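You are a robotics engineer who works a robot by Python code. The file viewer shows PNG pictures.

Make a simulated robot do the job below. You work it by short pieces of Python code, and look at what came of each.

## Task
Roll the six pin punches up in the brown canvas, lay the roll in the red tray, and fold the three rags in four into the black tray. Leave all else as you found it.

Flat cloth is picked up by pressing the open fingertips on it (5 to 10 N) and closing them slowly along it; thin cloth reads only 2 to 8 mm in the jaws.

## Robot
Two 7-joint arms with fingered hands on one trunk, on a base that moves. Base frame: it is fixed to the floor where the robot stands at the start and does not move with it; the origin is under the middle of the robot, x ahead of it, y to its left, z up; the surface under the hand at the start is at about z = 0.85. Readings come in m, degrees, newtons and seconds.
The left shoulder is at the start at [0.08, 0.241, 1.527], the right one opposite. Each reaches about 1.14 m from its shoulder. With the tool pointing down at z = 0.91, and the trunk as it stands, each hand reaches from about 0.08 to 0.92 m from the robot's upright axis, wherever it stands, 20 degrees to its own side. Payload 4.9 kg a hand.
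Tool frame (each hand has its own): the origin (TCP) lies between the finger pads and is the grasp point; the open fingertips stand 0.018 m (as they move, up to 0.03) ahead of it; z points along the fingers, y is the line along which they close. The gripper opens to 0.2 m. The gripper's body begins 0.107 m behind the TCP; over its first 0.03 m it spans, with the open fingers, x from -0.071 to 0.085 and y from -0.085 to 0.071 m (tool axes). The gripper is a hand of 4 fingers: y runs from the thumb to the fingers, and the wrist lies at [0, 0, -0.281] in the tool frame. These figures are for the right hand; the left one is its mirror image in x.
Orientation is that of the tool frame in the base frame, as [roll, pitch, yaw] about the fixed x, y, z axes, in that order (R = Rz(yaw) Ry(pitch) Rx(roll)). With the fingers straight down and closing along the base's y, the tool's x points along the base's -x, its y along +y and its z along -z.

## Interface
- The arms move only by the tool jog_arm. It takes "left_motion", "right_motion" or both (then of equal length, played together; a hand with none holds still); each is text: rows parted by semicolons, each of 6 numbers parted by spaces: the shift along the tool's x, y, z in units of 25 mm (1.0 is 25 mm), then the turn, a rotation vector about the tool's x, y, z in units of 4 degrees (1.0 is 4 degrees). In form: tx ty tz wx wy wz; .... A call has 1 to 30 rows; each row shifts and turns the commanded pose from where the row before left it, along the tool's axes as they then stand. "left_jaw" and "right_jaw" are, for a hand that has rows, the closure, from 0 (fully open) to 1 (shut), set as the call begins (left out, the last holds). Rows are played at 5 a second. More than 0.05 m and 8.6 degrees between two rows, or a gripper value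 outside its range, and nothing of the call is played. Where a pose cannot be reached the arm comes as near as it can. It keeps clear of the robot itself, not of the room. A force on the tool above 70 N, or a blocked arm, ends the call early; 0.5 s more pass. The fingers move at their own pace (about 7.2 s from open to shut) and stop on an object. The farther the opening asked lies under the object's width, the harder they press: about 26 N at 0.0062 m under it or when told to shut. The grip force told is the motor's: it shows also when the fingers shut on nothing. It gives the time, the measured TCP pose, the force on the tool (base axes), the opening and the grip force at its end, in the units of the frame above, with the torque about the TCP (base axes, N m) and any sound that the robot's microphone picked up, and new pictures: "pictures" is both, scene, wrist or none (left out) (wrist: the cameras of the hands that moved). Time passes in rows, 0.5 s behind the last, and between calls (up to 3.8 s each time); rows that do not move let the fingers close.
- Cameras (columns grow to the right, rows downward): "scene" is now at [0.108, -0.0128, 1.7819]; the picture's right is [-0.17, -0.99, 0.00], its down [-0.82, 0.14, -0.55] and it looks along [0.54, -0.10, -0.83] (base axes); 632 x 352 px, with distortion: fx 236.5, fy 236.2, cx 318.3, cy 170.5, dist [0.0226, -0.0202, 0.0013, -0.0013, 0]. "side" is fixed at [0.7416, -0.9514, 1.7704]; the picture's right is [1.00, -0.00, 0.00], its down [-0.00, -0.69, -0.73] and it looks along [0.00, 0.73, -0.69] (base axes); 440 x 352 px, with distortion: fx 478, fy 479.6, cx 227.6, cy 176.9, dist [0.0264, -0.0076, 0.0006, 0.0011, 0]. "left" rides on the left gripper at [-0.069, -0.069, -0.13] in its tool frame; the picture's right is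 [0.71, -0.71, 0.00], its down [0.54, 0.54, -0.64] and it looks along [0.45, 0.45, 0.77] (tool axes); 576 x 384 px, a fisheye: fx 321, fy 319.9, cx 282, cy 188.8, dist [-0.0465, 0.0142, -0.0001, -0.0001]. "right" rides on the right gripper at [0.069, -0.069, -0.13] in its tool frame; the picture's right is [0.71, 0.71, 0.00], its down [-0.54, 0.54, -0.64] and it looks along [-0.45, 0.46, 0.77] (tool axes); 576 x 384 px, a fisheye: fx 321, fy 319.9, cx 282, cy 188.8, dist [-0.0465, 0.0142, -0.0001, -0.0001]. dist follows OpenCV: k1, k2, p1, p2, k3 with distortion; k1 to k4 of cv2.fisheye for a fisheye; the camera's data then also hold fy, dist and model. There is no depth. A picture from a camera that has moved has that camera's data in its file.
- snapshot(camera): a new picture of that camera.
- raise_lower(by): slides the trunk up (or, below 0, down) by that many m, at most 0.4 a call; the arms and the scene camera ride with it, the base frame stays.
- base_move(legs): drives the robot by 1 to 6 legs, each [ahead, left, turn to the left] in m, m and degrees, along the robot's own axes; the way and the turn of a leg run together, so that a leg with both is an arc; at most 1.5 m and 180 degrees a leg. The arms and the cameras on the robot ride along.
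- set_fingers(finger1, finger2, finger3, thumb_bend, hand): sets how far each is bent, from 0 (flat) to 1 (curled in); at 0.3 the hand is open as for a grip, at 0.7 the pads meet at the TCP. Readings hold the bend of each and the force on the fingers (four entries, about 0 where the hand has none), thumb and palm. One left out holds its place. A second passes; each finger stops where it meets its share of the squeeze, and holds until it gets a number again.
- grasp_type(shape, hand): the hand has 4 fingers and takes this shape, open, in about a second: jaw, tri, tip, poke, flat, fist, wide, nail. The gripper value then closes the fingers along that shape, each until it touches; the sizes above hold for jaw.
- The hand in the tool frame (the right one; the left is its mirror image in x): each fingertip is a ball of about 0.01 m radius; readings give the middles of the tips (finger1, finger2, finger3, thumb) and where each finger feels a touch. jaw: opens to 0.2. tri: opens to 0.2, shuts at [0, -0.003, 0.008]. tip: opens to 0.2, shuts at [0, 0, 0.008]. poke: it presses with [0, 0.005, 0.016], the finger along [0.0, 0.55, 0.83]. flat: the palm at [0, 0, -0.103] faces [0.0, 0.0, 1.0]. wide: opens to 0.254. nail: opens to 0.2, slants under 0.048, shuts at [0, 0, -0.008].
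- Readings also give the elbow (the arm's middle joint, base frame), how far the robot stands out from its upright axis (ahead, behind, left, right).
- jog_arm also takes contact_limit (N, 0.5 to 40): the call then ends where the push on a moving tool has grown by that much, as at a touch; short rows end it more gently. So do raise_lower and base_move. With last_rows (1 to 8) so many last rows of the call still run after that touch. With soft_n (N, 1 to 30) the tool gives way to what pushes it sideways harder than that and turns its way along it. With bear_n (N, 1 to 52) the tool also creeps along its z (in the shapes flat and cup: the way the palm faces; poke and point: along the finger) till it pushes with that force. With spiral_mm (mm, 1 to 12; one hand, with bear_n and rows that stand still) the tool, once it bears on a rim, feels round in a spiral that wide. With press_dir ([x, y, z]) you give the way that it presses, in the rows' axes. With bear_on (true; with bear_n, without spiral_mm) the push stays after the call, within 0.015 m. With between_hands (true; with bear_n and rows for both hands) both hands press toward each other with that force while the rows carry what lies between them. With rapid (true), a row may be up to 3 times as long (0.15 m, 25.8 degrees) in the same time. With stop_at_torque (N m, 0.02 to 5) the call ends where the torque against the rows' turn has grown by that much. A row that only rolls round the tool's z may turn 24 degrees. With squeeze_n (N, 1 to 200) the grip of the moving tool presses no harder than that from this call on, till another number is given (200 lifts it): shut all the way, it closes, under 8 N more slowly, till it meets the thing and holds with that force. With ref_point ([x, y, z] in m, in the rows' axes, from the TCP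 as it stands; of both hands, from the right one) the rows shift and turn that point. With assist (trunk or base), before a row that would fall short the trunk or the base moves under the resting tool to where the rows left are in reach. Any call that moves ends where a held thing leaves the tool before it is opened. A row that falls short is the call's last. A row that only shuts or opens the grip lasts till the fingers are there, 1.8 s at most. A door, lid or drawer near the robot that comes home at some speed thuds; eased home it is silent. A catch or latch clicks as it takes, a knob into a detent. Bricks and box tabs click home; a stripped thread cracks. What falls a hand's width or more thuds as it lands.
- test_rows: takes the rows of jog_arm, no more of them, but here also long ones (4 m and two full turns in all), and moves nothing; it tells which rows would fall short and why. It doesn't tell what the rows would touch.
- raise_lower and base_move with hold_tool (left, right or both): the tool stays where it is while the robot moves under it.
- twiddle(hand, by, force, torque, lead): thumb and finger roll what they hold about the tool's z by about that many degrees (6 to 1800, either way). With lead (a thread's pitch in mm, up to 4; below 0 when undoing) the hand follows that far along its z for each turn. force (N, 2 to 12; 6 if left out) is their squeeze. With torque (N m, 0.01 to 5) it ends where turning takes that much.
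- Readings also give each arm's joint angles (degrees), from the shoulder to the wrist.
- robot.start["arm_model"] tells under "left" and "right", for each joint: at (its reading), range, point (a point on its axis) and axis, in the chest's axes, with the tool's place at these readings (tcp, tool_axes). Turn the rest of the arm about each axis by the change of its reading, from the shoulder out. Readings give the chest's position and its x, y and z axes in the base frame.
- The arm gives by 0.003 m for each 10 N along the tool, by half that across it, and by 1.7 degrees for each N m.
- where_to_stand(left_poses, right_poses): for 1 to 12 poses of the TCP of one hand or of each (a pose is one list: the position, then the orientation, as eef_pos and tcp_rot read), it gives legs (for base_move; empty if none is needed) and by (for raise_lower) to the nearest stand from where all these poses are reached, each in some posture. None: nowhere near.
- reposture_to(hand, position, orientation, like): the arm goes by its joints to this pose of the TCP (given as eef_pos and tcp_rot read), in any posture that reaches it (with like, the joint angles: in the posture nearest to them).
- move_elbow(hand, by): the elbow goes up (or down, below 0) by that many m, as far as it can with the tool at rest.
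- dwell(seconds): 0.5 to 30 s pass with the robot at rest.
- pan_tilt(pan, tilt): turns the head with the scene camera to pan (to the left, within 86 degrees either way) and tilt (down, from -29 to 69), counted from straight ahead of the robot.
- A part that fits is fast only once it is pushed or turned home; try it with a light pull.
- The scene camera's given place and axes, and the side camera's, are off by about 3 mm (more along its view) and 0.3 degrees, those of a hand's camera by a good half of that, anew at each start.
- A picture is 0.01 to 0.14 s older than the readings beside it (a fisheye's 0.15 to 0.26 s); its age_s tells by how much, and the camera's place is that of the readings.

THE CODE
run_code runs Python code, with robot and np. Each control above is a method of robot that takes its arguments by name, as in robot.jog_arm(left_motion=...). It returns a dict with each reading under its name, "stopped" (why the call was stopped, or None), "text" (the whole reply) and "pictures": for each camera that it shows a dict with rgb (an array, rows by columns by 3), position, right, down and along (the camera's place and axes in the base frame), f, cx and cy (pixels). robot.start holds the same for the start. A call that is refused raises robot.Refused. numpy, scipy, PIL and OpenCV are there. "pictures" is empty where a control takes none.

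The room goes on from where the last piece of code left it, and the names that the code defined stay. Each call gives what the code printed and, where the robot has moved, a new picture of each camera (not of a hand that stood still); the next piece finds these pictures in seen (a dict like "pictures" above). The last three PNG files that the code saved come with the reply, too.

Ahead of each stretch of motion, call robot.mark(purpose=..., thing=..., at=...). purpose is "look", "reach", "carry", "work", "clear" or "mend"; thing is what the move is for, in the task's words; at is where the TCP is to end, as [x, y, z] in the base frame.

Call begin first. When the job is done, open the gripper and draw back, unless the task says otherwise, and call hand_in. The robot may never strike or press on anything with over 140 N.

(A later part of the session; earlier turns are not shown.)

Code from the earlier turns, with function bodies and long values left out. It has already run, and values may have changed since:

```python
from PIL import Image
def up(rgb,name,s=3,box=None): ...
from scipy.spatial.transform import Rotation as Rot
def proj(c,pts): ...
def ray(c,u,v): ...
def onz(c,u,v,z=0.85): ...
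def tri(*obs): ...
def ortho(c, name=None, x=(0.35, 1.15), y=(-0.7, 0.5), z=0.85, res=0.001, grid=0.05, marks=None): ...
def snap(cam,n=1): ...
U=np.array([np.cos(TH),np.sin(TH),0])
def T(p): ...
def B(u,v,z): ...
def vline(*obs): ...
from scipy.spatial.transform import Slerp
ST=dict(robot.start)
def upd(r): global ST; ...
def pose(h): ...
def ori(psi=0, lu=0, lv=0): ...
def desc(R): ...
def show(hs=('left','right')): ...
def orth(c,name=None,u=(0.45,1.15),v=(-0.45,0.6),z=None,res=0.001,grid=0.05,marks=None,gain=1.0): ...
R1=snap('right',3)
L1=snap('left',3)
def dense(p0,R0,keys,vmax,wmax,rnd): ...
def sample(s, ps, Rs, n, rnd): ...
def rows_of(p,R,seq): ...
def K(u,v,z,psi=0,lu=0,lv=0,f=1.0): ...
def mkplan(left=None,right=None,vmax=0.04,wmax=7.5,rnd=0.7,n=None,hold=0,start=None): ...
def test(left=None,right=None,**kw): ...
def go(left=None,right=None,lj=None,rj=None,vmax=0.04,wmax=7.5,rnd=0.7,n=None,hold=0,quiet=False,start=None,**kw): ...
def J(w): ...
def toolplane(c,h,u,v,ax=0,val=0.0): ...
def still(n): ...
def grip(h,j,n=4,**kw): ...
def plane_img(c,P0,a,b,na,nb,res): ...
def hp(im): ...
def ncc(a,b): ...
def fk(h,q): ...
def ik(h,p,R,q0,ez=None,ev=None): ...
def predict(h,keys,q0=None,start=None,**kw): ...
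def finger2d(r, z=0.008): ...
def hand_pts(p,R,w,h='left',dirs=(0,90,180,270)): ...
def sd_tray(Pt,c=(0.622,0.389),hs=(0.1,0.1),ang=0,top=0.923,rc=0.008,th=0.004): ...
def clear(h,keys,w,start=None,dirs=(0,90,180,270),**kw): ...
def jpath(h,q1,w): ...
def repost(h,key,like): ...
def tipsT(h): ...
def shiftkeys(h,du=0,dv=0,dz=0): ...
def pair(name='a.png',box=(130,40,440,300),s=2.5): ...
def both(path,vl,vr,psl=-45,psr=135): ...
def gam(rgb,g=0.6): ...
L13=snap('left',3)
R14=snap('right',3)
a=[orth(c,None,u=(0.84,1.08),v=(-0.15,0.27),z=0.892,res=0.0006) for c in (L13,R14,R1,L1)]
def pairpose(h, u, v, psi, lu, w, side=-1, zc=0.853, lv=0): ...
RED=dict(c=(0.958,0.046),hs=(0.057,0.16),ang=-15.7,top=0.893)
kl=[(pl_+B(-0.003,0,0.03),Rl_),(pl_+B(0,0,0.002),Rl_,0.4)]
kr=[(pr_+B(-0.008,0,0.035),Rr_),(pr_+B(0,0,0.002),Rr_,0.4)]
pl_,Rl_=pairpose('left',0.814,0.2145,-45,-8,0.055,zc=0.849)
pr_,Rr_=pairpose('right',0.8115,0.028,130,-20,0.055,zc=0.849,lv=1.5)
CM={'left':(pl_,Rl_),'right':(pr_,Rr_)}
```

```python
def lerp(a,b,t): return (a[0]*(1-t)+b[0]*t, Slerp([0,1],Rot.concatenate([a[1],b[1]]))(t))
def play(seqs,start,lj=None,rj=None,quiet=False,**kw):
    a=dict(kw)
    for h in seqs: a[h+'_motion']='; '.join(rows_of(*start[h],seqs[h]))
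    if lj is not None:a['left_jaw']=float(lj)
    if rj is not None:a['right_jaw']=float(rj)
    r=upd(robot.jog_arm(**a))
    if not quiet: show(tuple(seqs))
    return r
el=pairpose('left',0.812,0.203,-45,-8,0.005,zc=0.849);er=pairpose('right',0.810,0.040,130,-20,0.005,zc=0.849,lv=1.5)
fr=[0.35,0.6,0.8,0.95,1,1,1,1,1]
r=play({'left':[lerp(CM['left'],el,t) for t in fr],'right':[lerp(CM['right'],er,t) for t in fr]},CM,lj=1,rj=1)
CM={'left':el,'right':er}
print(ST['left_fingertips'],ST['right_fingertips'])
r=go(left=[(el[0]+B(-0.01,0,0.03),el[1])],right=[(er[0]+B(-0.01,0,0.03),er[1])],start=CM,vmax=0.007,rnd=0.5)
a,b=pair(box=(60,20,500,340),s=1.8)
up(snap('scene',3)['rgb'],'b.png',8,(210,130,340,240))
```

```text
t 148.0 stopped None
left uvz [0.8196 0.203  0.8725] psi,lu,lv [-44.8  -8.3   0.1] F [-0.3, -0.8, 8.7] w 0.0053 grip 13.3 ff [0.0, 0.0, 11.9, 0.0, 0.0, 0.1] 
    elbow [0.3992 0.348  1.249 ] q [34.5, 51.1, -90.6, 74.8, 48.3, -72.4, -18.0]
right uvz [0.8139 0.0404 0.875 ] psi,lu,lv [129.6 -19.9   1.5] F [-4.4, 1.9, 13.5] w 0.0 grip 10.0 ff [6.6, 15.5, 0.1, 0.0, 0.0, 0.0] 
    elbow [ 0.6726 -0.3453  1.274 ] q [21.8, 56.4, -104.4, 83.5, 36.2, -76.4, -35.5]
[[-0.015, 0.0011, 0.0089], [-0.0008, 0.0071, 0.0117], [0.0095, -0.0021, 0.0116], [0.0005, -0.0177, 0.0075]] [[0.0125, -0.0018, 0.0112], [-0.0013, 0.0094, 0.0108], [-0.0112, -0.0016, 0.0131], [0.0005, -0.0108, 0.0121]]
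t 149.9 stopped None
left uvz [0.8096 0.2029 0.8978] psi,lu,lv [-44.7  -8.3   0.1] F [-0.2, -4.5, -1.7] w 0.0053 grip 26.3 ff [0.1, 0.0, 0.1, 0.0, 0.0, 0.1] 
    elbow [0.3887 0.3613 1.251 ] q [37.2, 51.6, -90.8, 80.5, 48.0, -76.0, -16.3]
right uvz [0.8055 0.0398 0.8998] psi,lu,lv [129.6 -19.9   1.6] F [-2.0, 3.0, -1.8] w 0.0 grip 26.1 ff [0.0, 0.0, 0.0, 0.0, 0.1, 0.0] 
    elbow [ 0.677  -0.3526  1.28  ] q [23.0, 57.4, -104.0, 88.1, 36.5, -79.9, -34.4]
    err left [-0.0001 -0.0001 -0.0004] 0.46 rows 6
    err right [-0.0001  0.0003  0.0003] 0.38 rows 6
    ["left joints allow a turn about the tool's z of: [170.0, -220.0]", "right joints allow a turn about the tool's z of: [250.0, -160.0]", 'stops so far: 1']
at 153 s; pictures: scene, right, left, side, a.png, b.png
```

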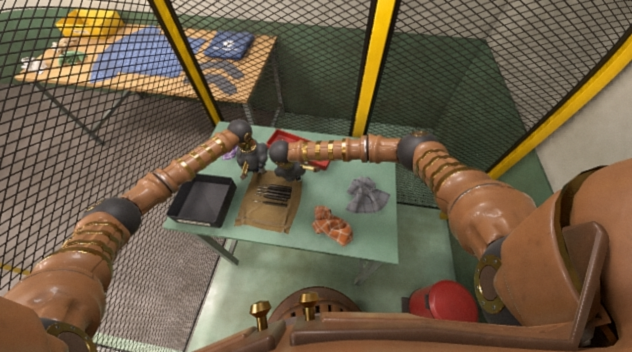

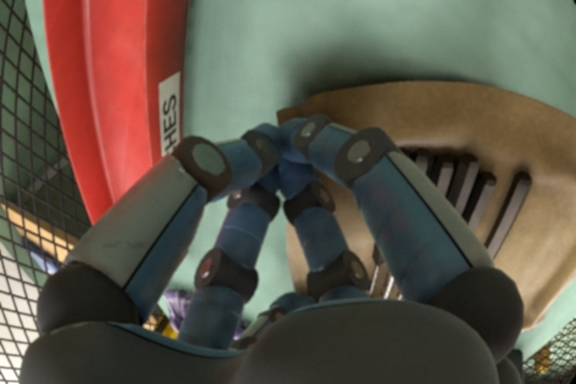

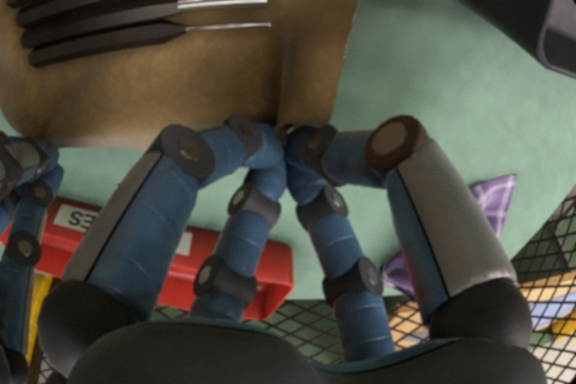

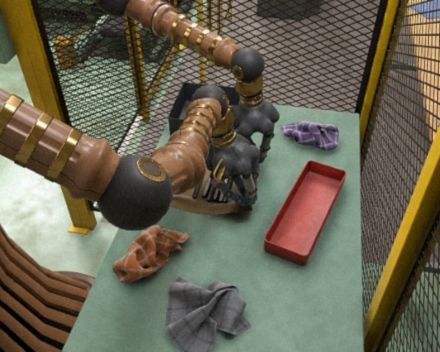

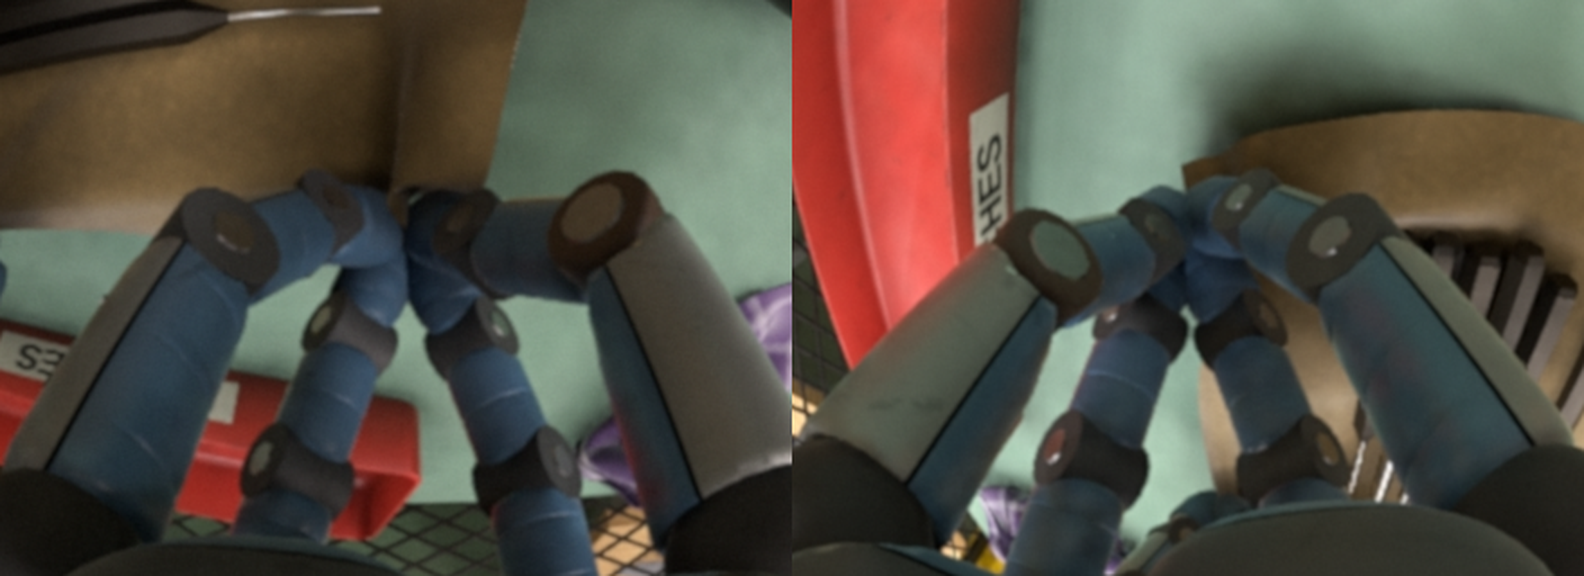

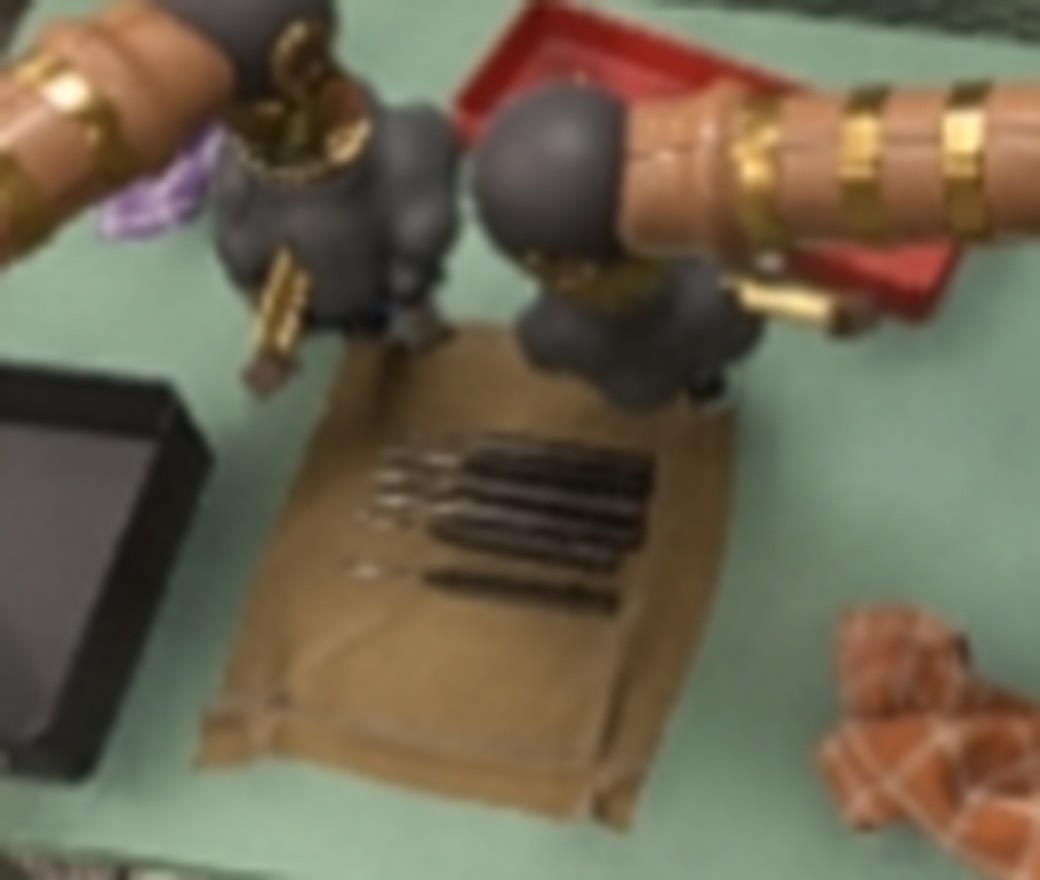

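```python
def pk(u,z,lu,vl=0.204,vr=0.038,f=1.0):
    return pairpose('left',u,vl,-45,lu,0.005,zc=z-0.01)+(f,),pairpose('right',u,vr,133,min(lu,-20),0.005,zc=z-0.01,lv=0)+(f,)
ks=[pk(0.765,0.912,-15),pk(0.725,0.925,-22),pk(0.68,0.91,-28),pk(0.648,0.885,-30)]
kl=[k[0] for k in ks];kr=[k[1] for k in ks]
clear('left',kl,0.005);predict('left',kl);predict('right',kr);test(left=kl,right=kr)
```

```text
left clearance mm black,red,table,lfence,bfence [ 30.  101.   23.5 301.1 284.3] at rows [5 0 6 4 0]
left pred elbow v range 0.3692 0.409 end [0.1558 0.4079 1.2036] q [  78.   46. -123.  114.   19.  -61.   -6.] maxerr 0.0
right pred elbow v range -0.3655 -0.3411 end [ 0.6471 -0.3411  1.2408] q [  21.   52. -115.  104.   19.  -93.  -17.] maxerr 0.0
7 rows: every row is in reach
left fingertips at the last pose, as now bent (base frame): [[0.673, 0.077, 0.886], [0.685, 0.079, 0.889], [0.686, 0.091, 0.891], [0.674, 0.095, 0.887]]
right fingertips at the last pose, as now bent (base frame): [[0.646, -0.089, 0.884], [0.651, -0.074, 0.884], [0.662, -0.076, 0.889], [0.657, -0.088, 0.89]]
at 155 s; pictures: scene, side
```

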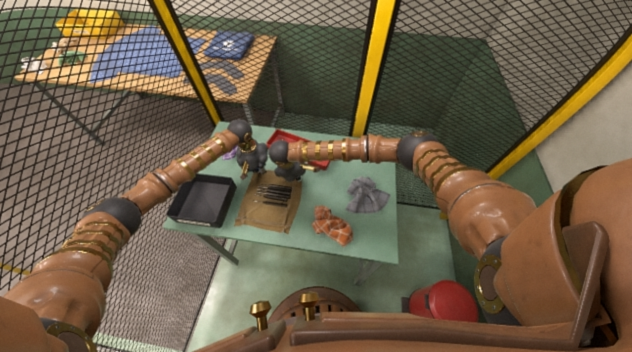

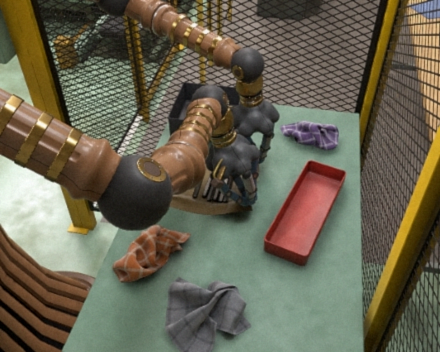

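```python
r=go(left=kl,right=kr,vmax=0.012,wmax=4,rnd=0.8)
a,b=pair(box=(60,20,500,340),s=1.8)
up(snap('side',3)['rgb'],'b.png',6,(120,110,300,240))
Image.fromarray(np.hstack([orth(c,None,u=(0.5,0.8),v=(-0.05,0.32),z=0.856,res=0.0005,gain=1.3,marks=tipsT('left')+tipsT('right')) for c in (a,b)])).save('c.png')
```

```text
t 160.9 stopped None
left uvz [0.6522 0.2053 0.8968] psi,lu,lv [-45.3 -29.5   0.3] F [0.3, -1.0, -0.4] w 0.0053 grip 25.7 ff [0.0, 0.0, 0.0, 0.1, 0.1, 0.1] 
    elbow [0.1503 0.4034 1.2   ] q [79.3, 45.6, -122.5, 114.5, 19.8, -62.0, -8.1]
right uvz [0.6513 0.0377 0.896 ] psi,lu,lv [133.2 -30.    0.2] F [-1.7, -0.1, -0.6] w 0.0 grip 2.7 ff [0.0, 0.0, 0.0, 0.1, 0.0, 0.0] 
    elbow [ 0.6503 -0.3402  1.243 ] q [20.7, 52.6, -115.8, 104.7, 19.5, -93.1, -16.4]
    err left [0.0005 0.0013 0.0005] 0.58 rows 17
    err right [-0.0004 -0.     -0.0003] 0.33 rows 17
    ["left joints allow a turn about the tool's z of: [230.0, -210.0]", "right joints allow a turn about the tool's z of: [240.0, -190.0]", 'stops so far: 1']
at 161 s; pictures: scene, right, left, side, a.png, b.png, c.png
```

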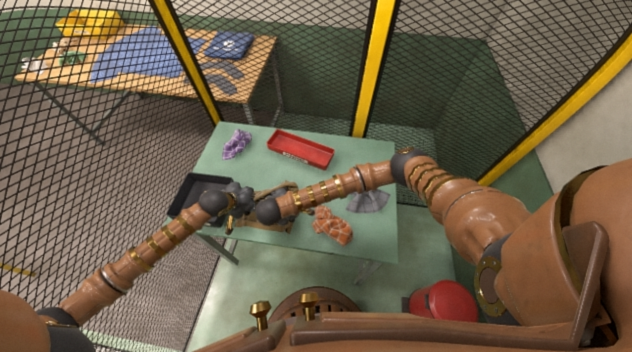

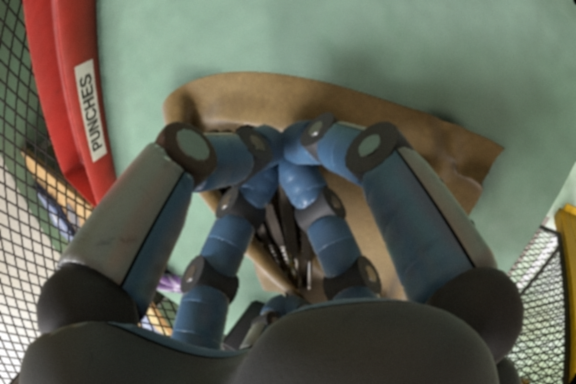

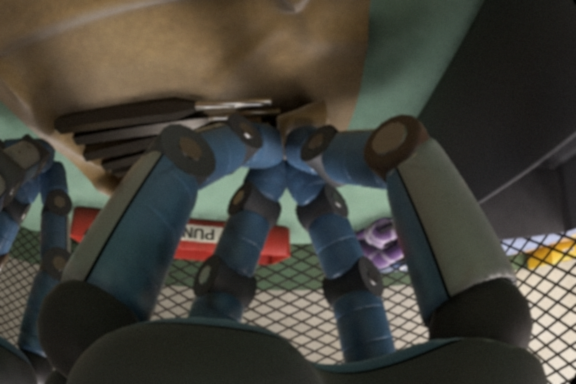

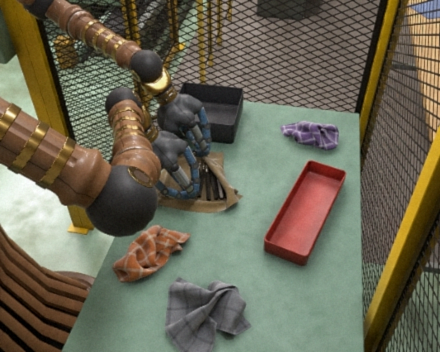

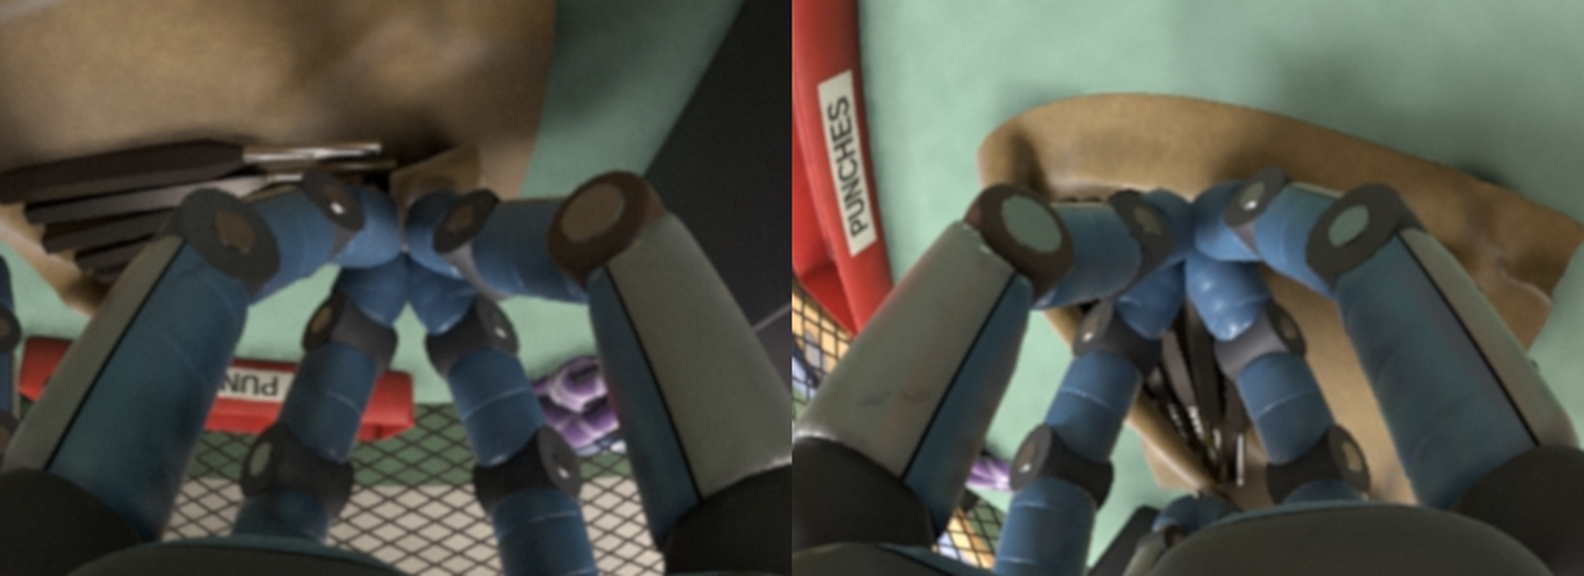

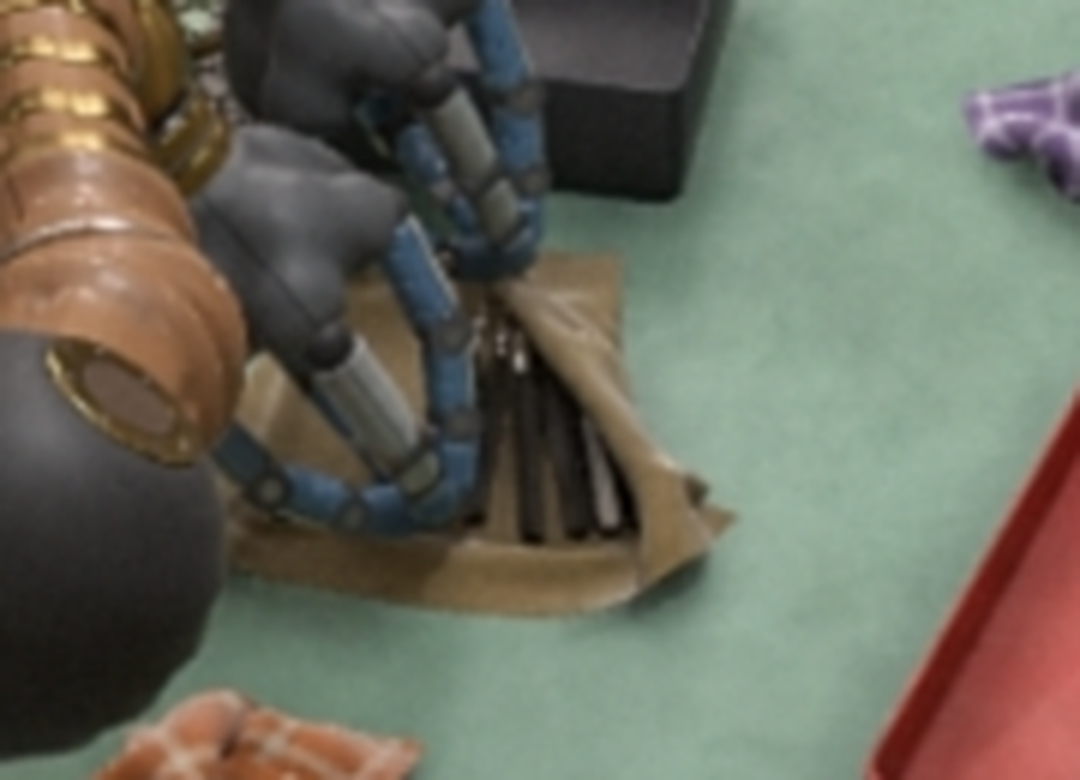

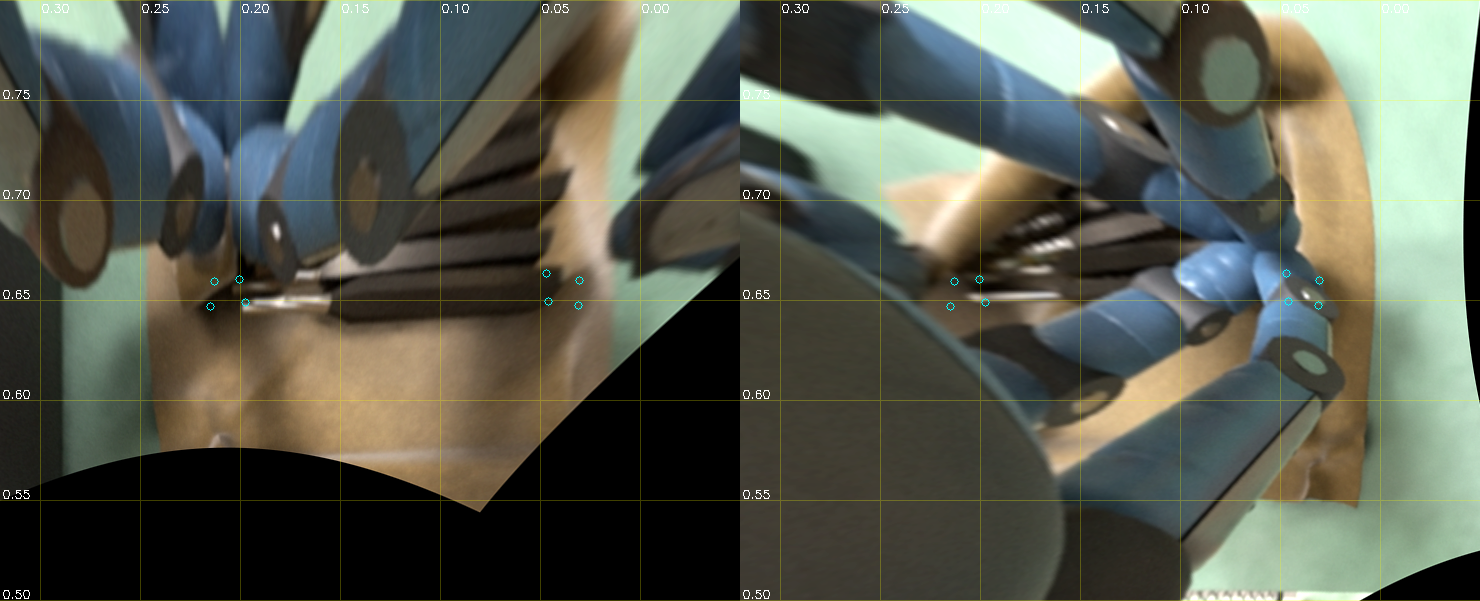

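```python
robot.mark(purpose='mend',thing='brown canvas',at=list(B(0.80,0.03,0.875)))
kr=[K(0.65,0.02,0.935,120,-25),K(0.72,0.0,0.96,80,-10),K(0.80,0.02,0.955,45,0)]
clear('right',kr,0.055);predict('right',kr);test(right=kr)
r=go(right=kr,rj=J(0.055))
a=snap('left',2);b=snap('right',3);D=snap('side',3);S=snap('scene',3)
up(b['rgb'],'a.png',2.5)
Image.fromarray(np.hstack([orth(c,None,u=(0.52,0.9),v=(-0.05,0.28),z=0.858,res=0.0006,gain=1.3) for c in (b,D,S)])).save('c.png')
```

```text
right clearance mm black,red,table,lfence,bfence [186.5  66.1  20.9 462.5 265.7] at rows [ 0 14  0  0 14]
right pred elbow v range -0.4057 -0.3457 end [ 0.6204 -0.3534  1.2133] q [ 24.  43. -73.  85.  42. -97.  23.] maxerr 0.0
15 rows: every row is in reach
right fingertips at the last pose, as now bent (base frame): [[0.785, -0.113, 0.947], [0.8, -0.118, 0.947], [0.799, -0.133, 0.946], [0.784, -0.129, 0.948]]
t 165.1 stopped None
right uvz [0.8003 0.0199 0.9559] psi,lu,lv [45.2 -0.1 -0.1] F [-0.7, 0.6, -0.3] w 0.0554 grip 0.1 ff [0.0, 0.0, 0.1, 0.0, 0.0, 0.0] 
    elbow [ 0.6167 -0.3565  1.207 ] q [24.5, 42.4, -72.7, 86.4, 40.4, -98.5, 22.9]
    err right [ 0.0003 -0.0001  0.0009] 0.28 rows 15
    ["right joints allow a turn about the tool's z of: [170.0, -210.0]", 'stops so far: 1']
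at 165 s; pictures: scene, right, side, a.png, c.png
```

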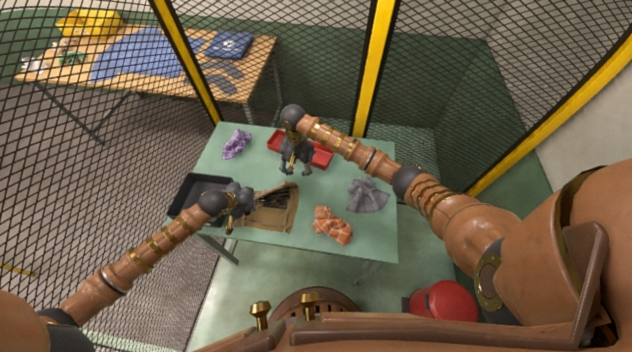

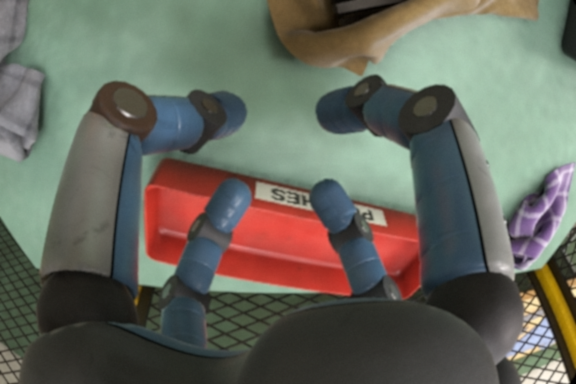

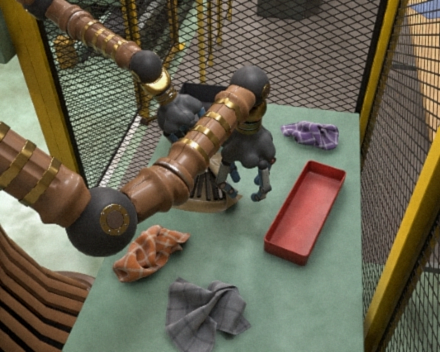

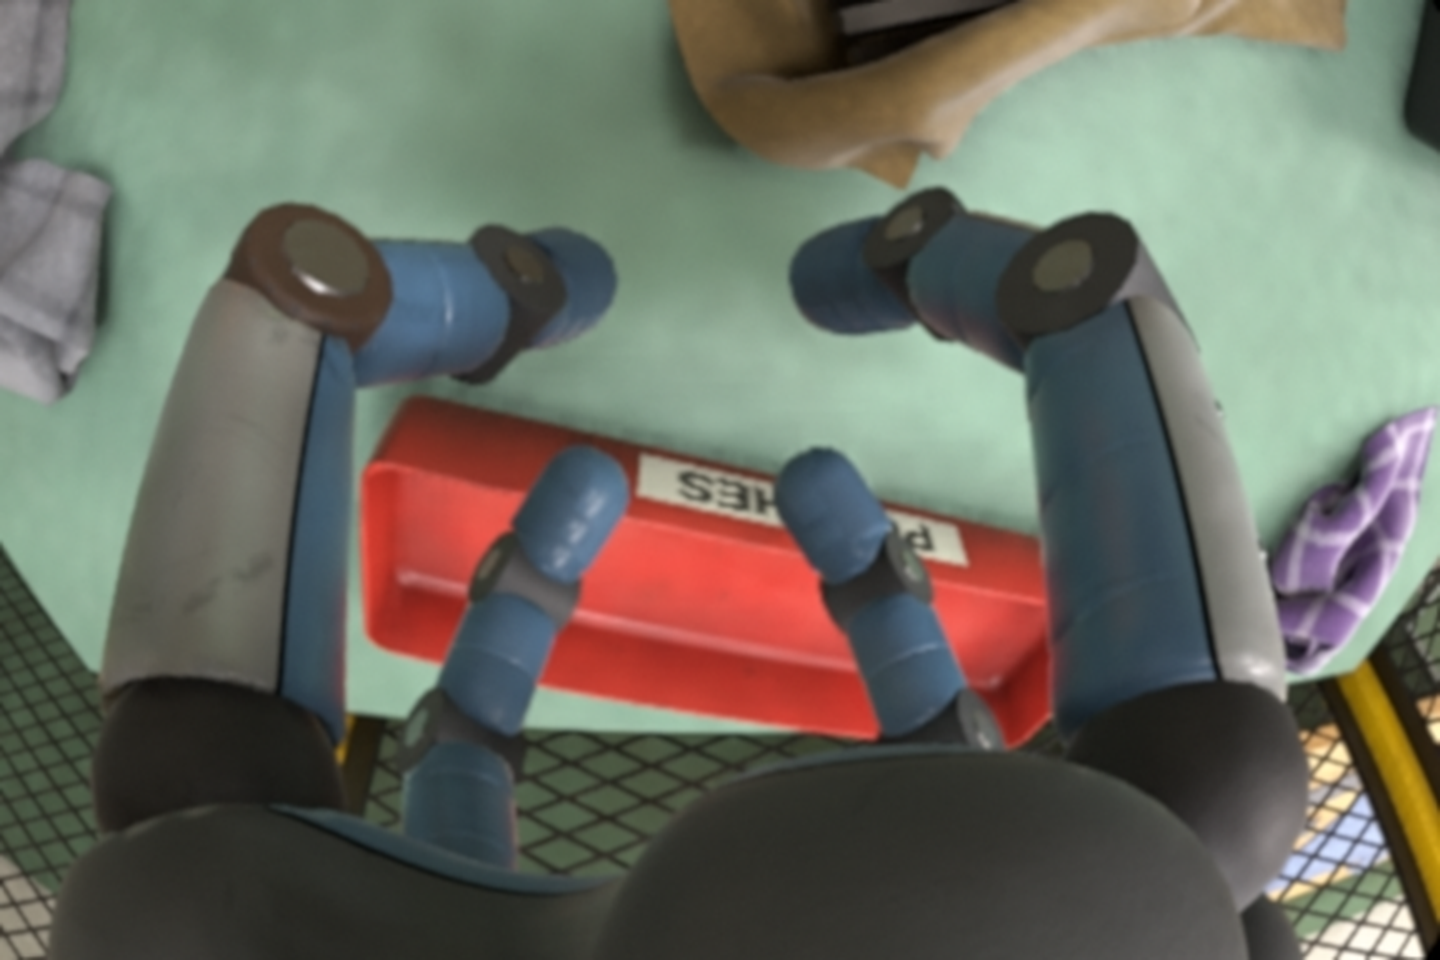

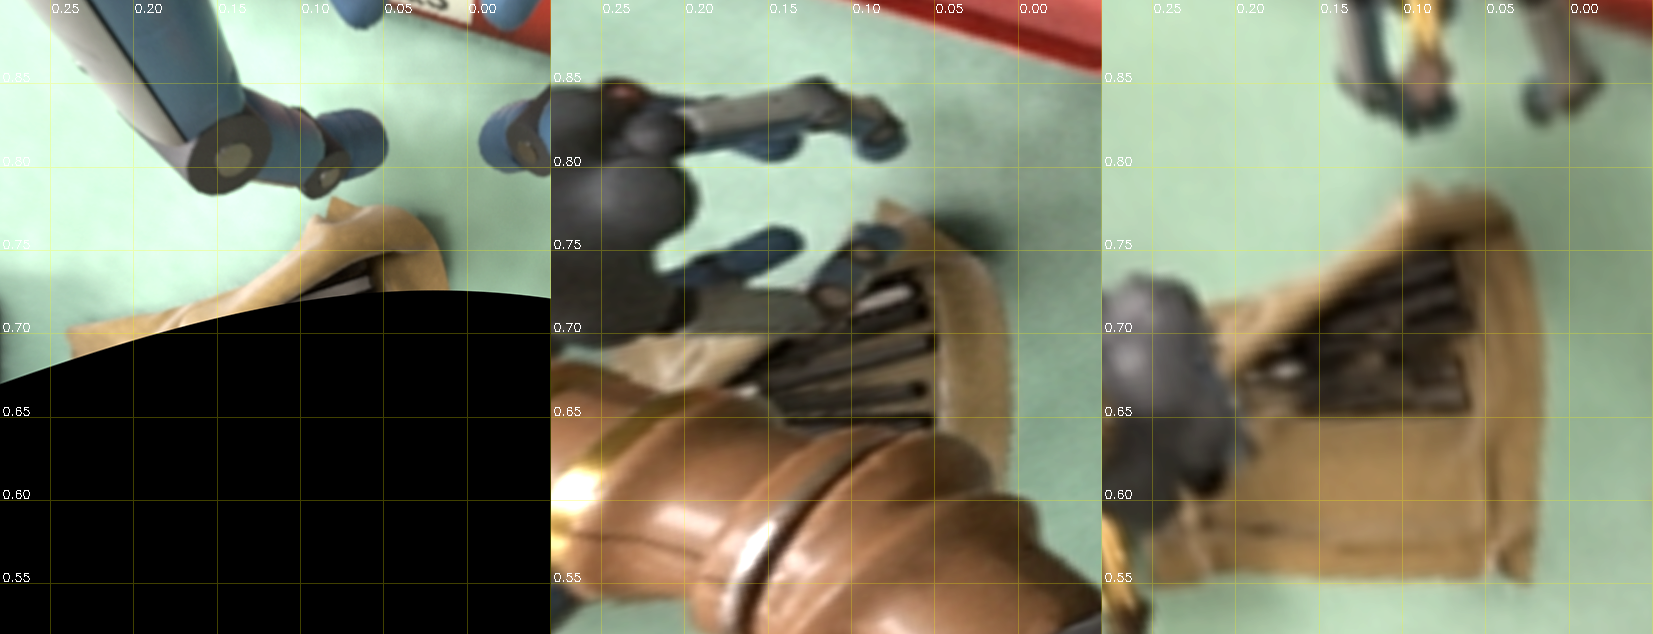

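```python
s=pairpose('right',0.767,0.078,45,-8,0.05,zc=0.849);e=pairpose('right',0.765,0.078,45,-8,0.005,zc=0.849)
r=go(right=[(s[0]+B(0.004,0,0.04),s[1]),(s[0]+B(0,0,0.006),s[1],0.4)],rj=J(0.05),vmax=0.025)
up(snap('right',2)['rgb'],'a.png',2.5)
```

```text
t 167.2 stopped None
right uvz [0.7908 0.0776 0.8758] psi,lu,lv [44.7 -8.   0.3] F [0.3, 0.1, 0.5] w 0.0492 grip 0.1 ff [0.0, 0.0, 0.0, 0.1, 0.1, 0.0] 
    elbow [ 0.6    -0.3097  1.195 ] q [15.8, 40.4, -75.4, 76.7, 31.0, -86.8, 28.2]
    err right [ 0.0004 -0.0004 -0.0006] 0.41 rows 9
    ["right joints allow a turn about the tool's z of: [160.0, -220.0]", 'stops so far: 1']
at 167 s; pictures: scene, right, side, a.png
```

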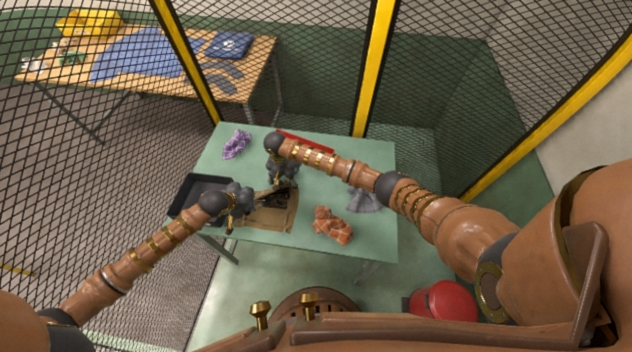

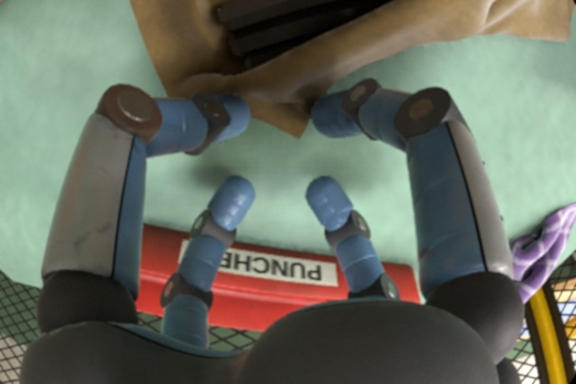

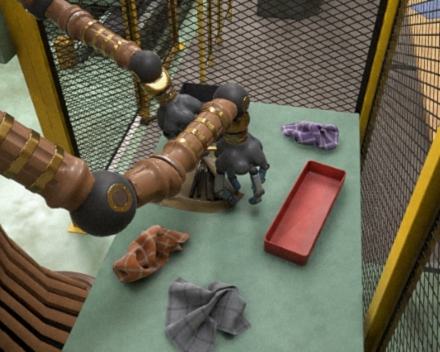

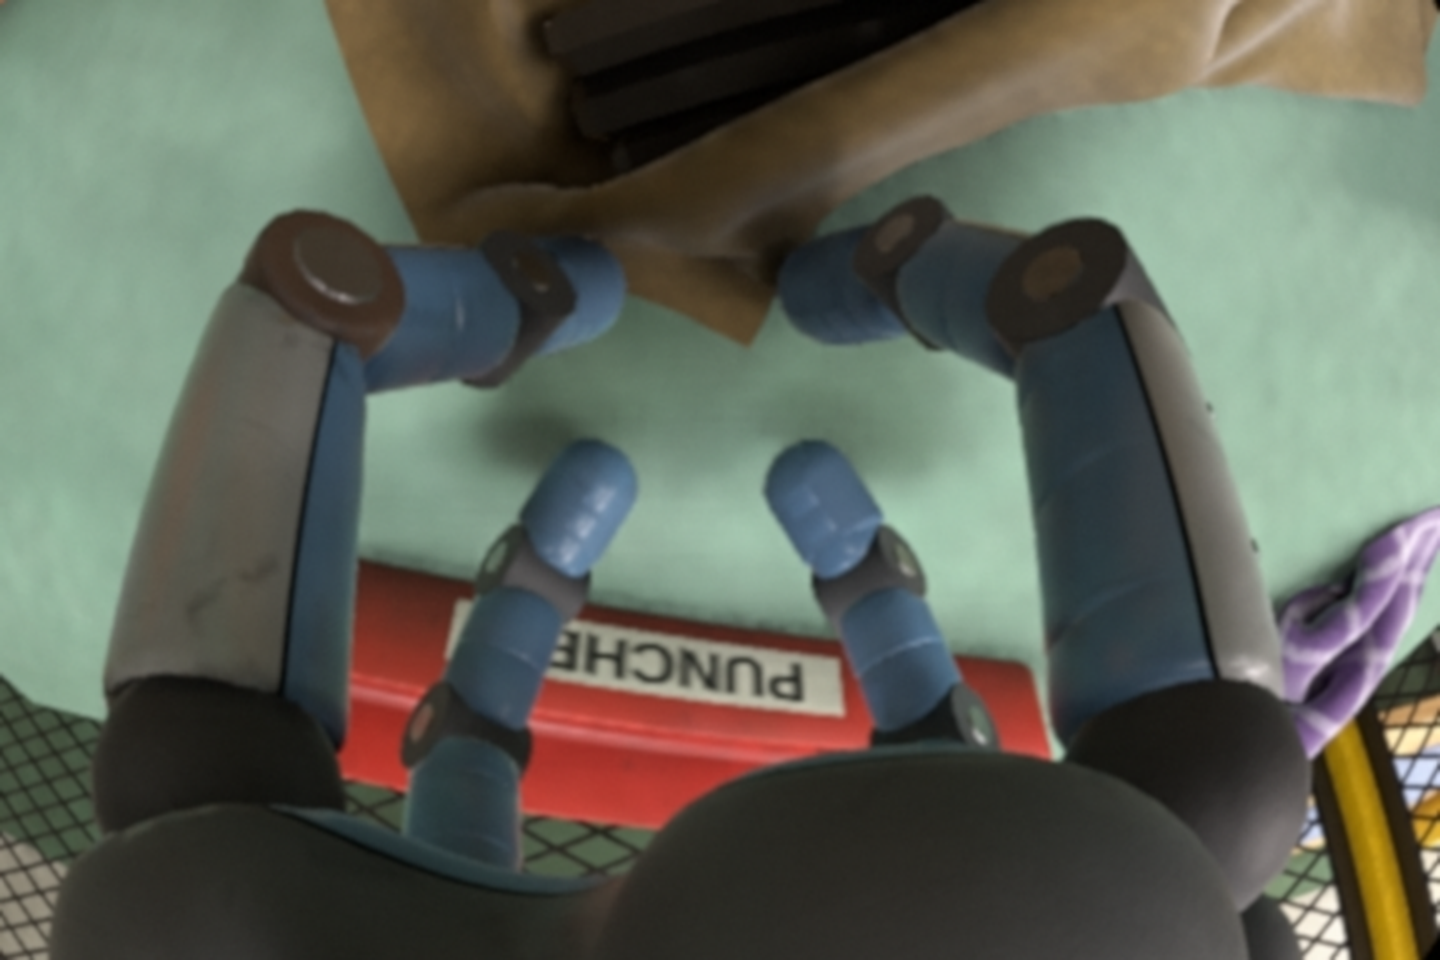

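```python
r=go(right=[s],n=3,rnd=0,hold=1)
CM={'right':s}
r=play({'right':[lerp(s,e,t) for t in fr]},CM,rj=1)
print(ST['right_fingertips'])
k=pairpose('right',0.775,0.062,45,-10,0.005,zc=0.878)
r=go(right=[k],start={'right':e},vmax=0.007,rnd=0.5)
print(ST['right_fingertips'])
up(snap('right')['rgb'],'a.png',2.5)
```

```text
t 168.1 stopped None
right uvz [0.7903 0.0778 0.8728] psi,lu,lv [45.1 -7.7 -0.1] F [-0.8, 0.8, 5.4] w 0.0498 grip 0.0 ff [0.3, 0.0, 0.0, 0.1, 0.9, 0.0] 
    elbow [ 0.5991 -0.3099  1.195 ] q [15.8, 40.2, -75.3, 76.2, 31.3, -86.1, 27.5]
    err right [-0.0001 -0.0002  0.0024] 0.31 rows 4
    ["right joints allow a turn about the tool's z of: [160.0, -220.0]", 'stops so far: 1']
t 170.4 stopped None
right uvz [0.7724 0.0789 0.8729] psi,lu,lv [45.1 -8.  -0.2] F [-2.8, 0.4, 8.5] w 0.0 grip 23.2 ff [0.0, 0.0, 0.0, 0.0, 0.0, 0.0] 
    elbow [ 0.5949 -0.3147  1.189 ] q [16.9, 39.5, -77.1, 78.9, 30.6, -87.0, 29.4]
[[0.0143, 0.0, 0.009], [0.0019, 0.0089, 0.0115], [-0.0094, 0.0001, 0.0126], [-0.0006, -0.0103, 0.0104]]
t 172.6 stopped None
right uvz [0.7821 0.062  0.8978] psi,lu,lv [ 45.  -10.   -0.3] F [-0.7, 2.0, 1.0] w 0.0 grip 26.2 ff [0.0, 0.1, 0.1, 0.0, 0.0, 0.0] 
    elbow [ 0.5943 -0.3341  1.187 ] q [20.7, 39.2, -78.2, 84.4, 28.5, -89.9, 29.3]
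    err right [-0.0002  0.      0.0004] 0.25 rows 7
    ["right joints allow a turn about the tool's z of: [160.0, -230.0]", 'stops so far: 1']
[[0.011, -0.0008, 0.0083], [0.0025, 0.0086, 0.0105], [-0.0096, 0.0019, 0.0118], [0.0, -0.0065, 0.0088]]
at 173 s; pictures: scene, right, side, a.png
```

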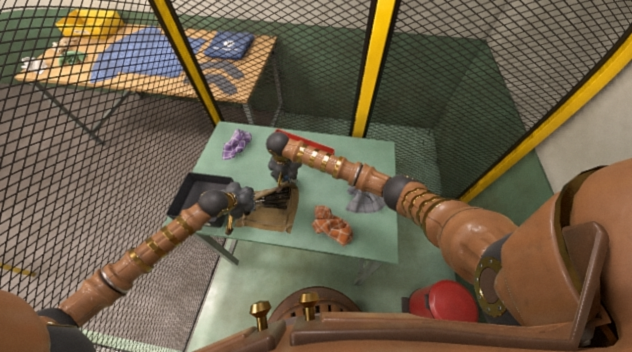

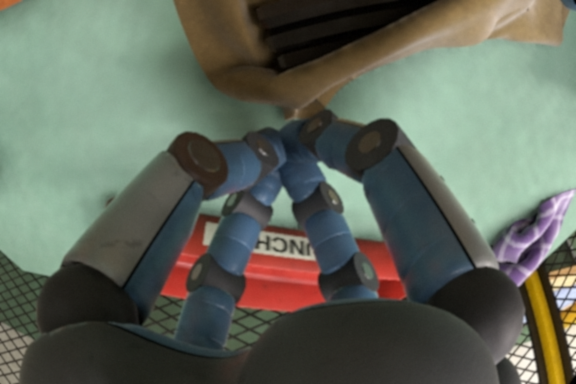

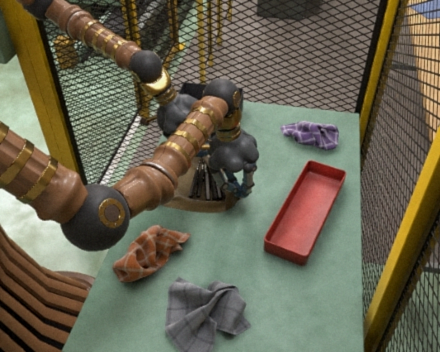

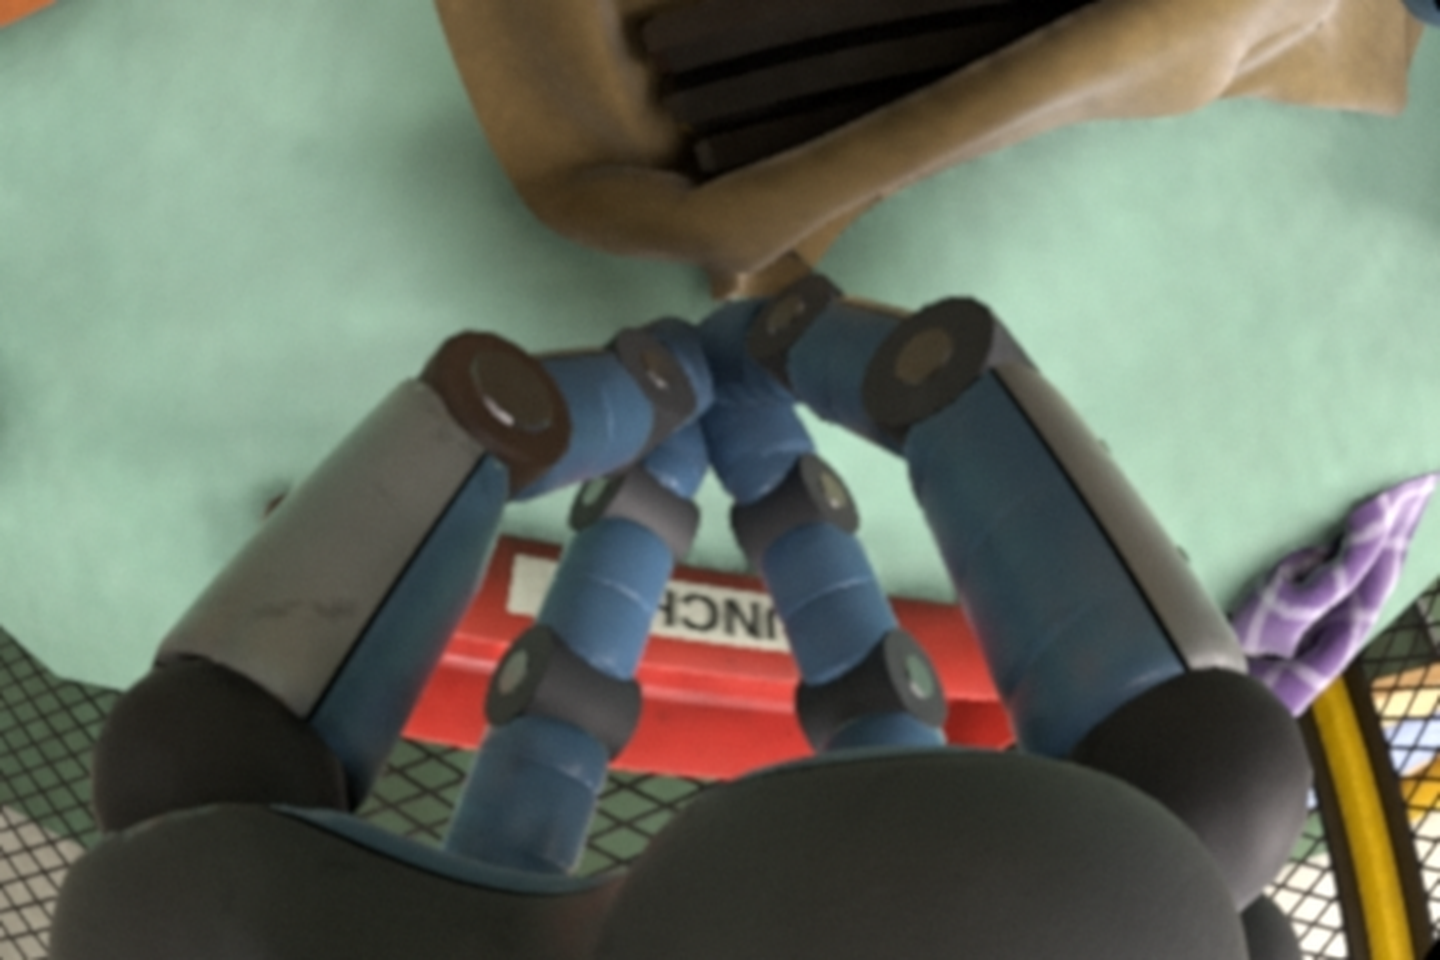

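```python
a=snap('left',2);b=snap('right',2);D=snap('side',3);S=snap('scene',3)
up(D['rgb'],'a.png',7,(130,120,290,230));up(S['rgb'],'b.png',9,(220,150,330,240));up(gam(b['rgb']),'c.png',4,(150,0,450,200))
show()
```

```text
t 172.6 stopped None
left uvz [0.6516 0.2055 0.8971] psi,lu,lv [-45.3 -29.9   0.4] F [-0.8, -0.9, -0.4] w 0.0053 grip 26.4 ff [0.0, 0.0, 0.0, 0.0, 0.0, 0.1] 
    elbow [0.1483 0.403  1.2   ] q [79.7, 45.6, -122.8, 114.8, 19.4, -61.6, -7.9]
right uvz [0.7821 0.062  0.8978] psi,lu,lv [ 45.  -10.   -0.3] F [-0.7, 2.0, 1.0] w 0.0 grip 26.2 ff [0.0, 0.1, 0.1, 0.0, 0.0, 0.0] 
    elbow [ 0.5943 -0.3341  1.187 ] q [20.7, 39.2, -78.2, 84.4, 28.5, -89.9, 29.3]
at 173 s; pictures: a.png, b.png, c.png
```

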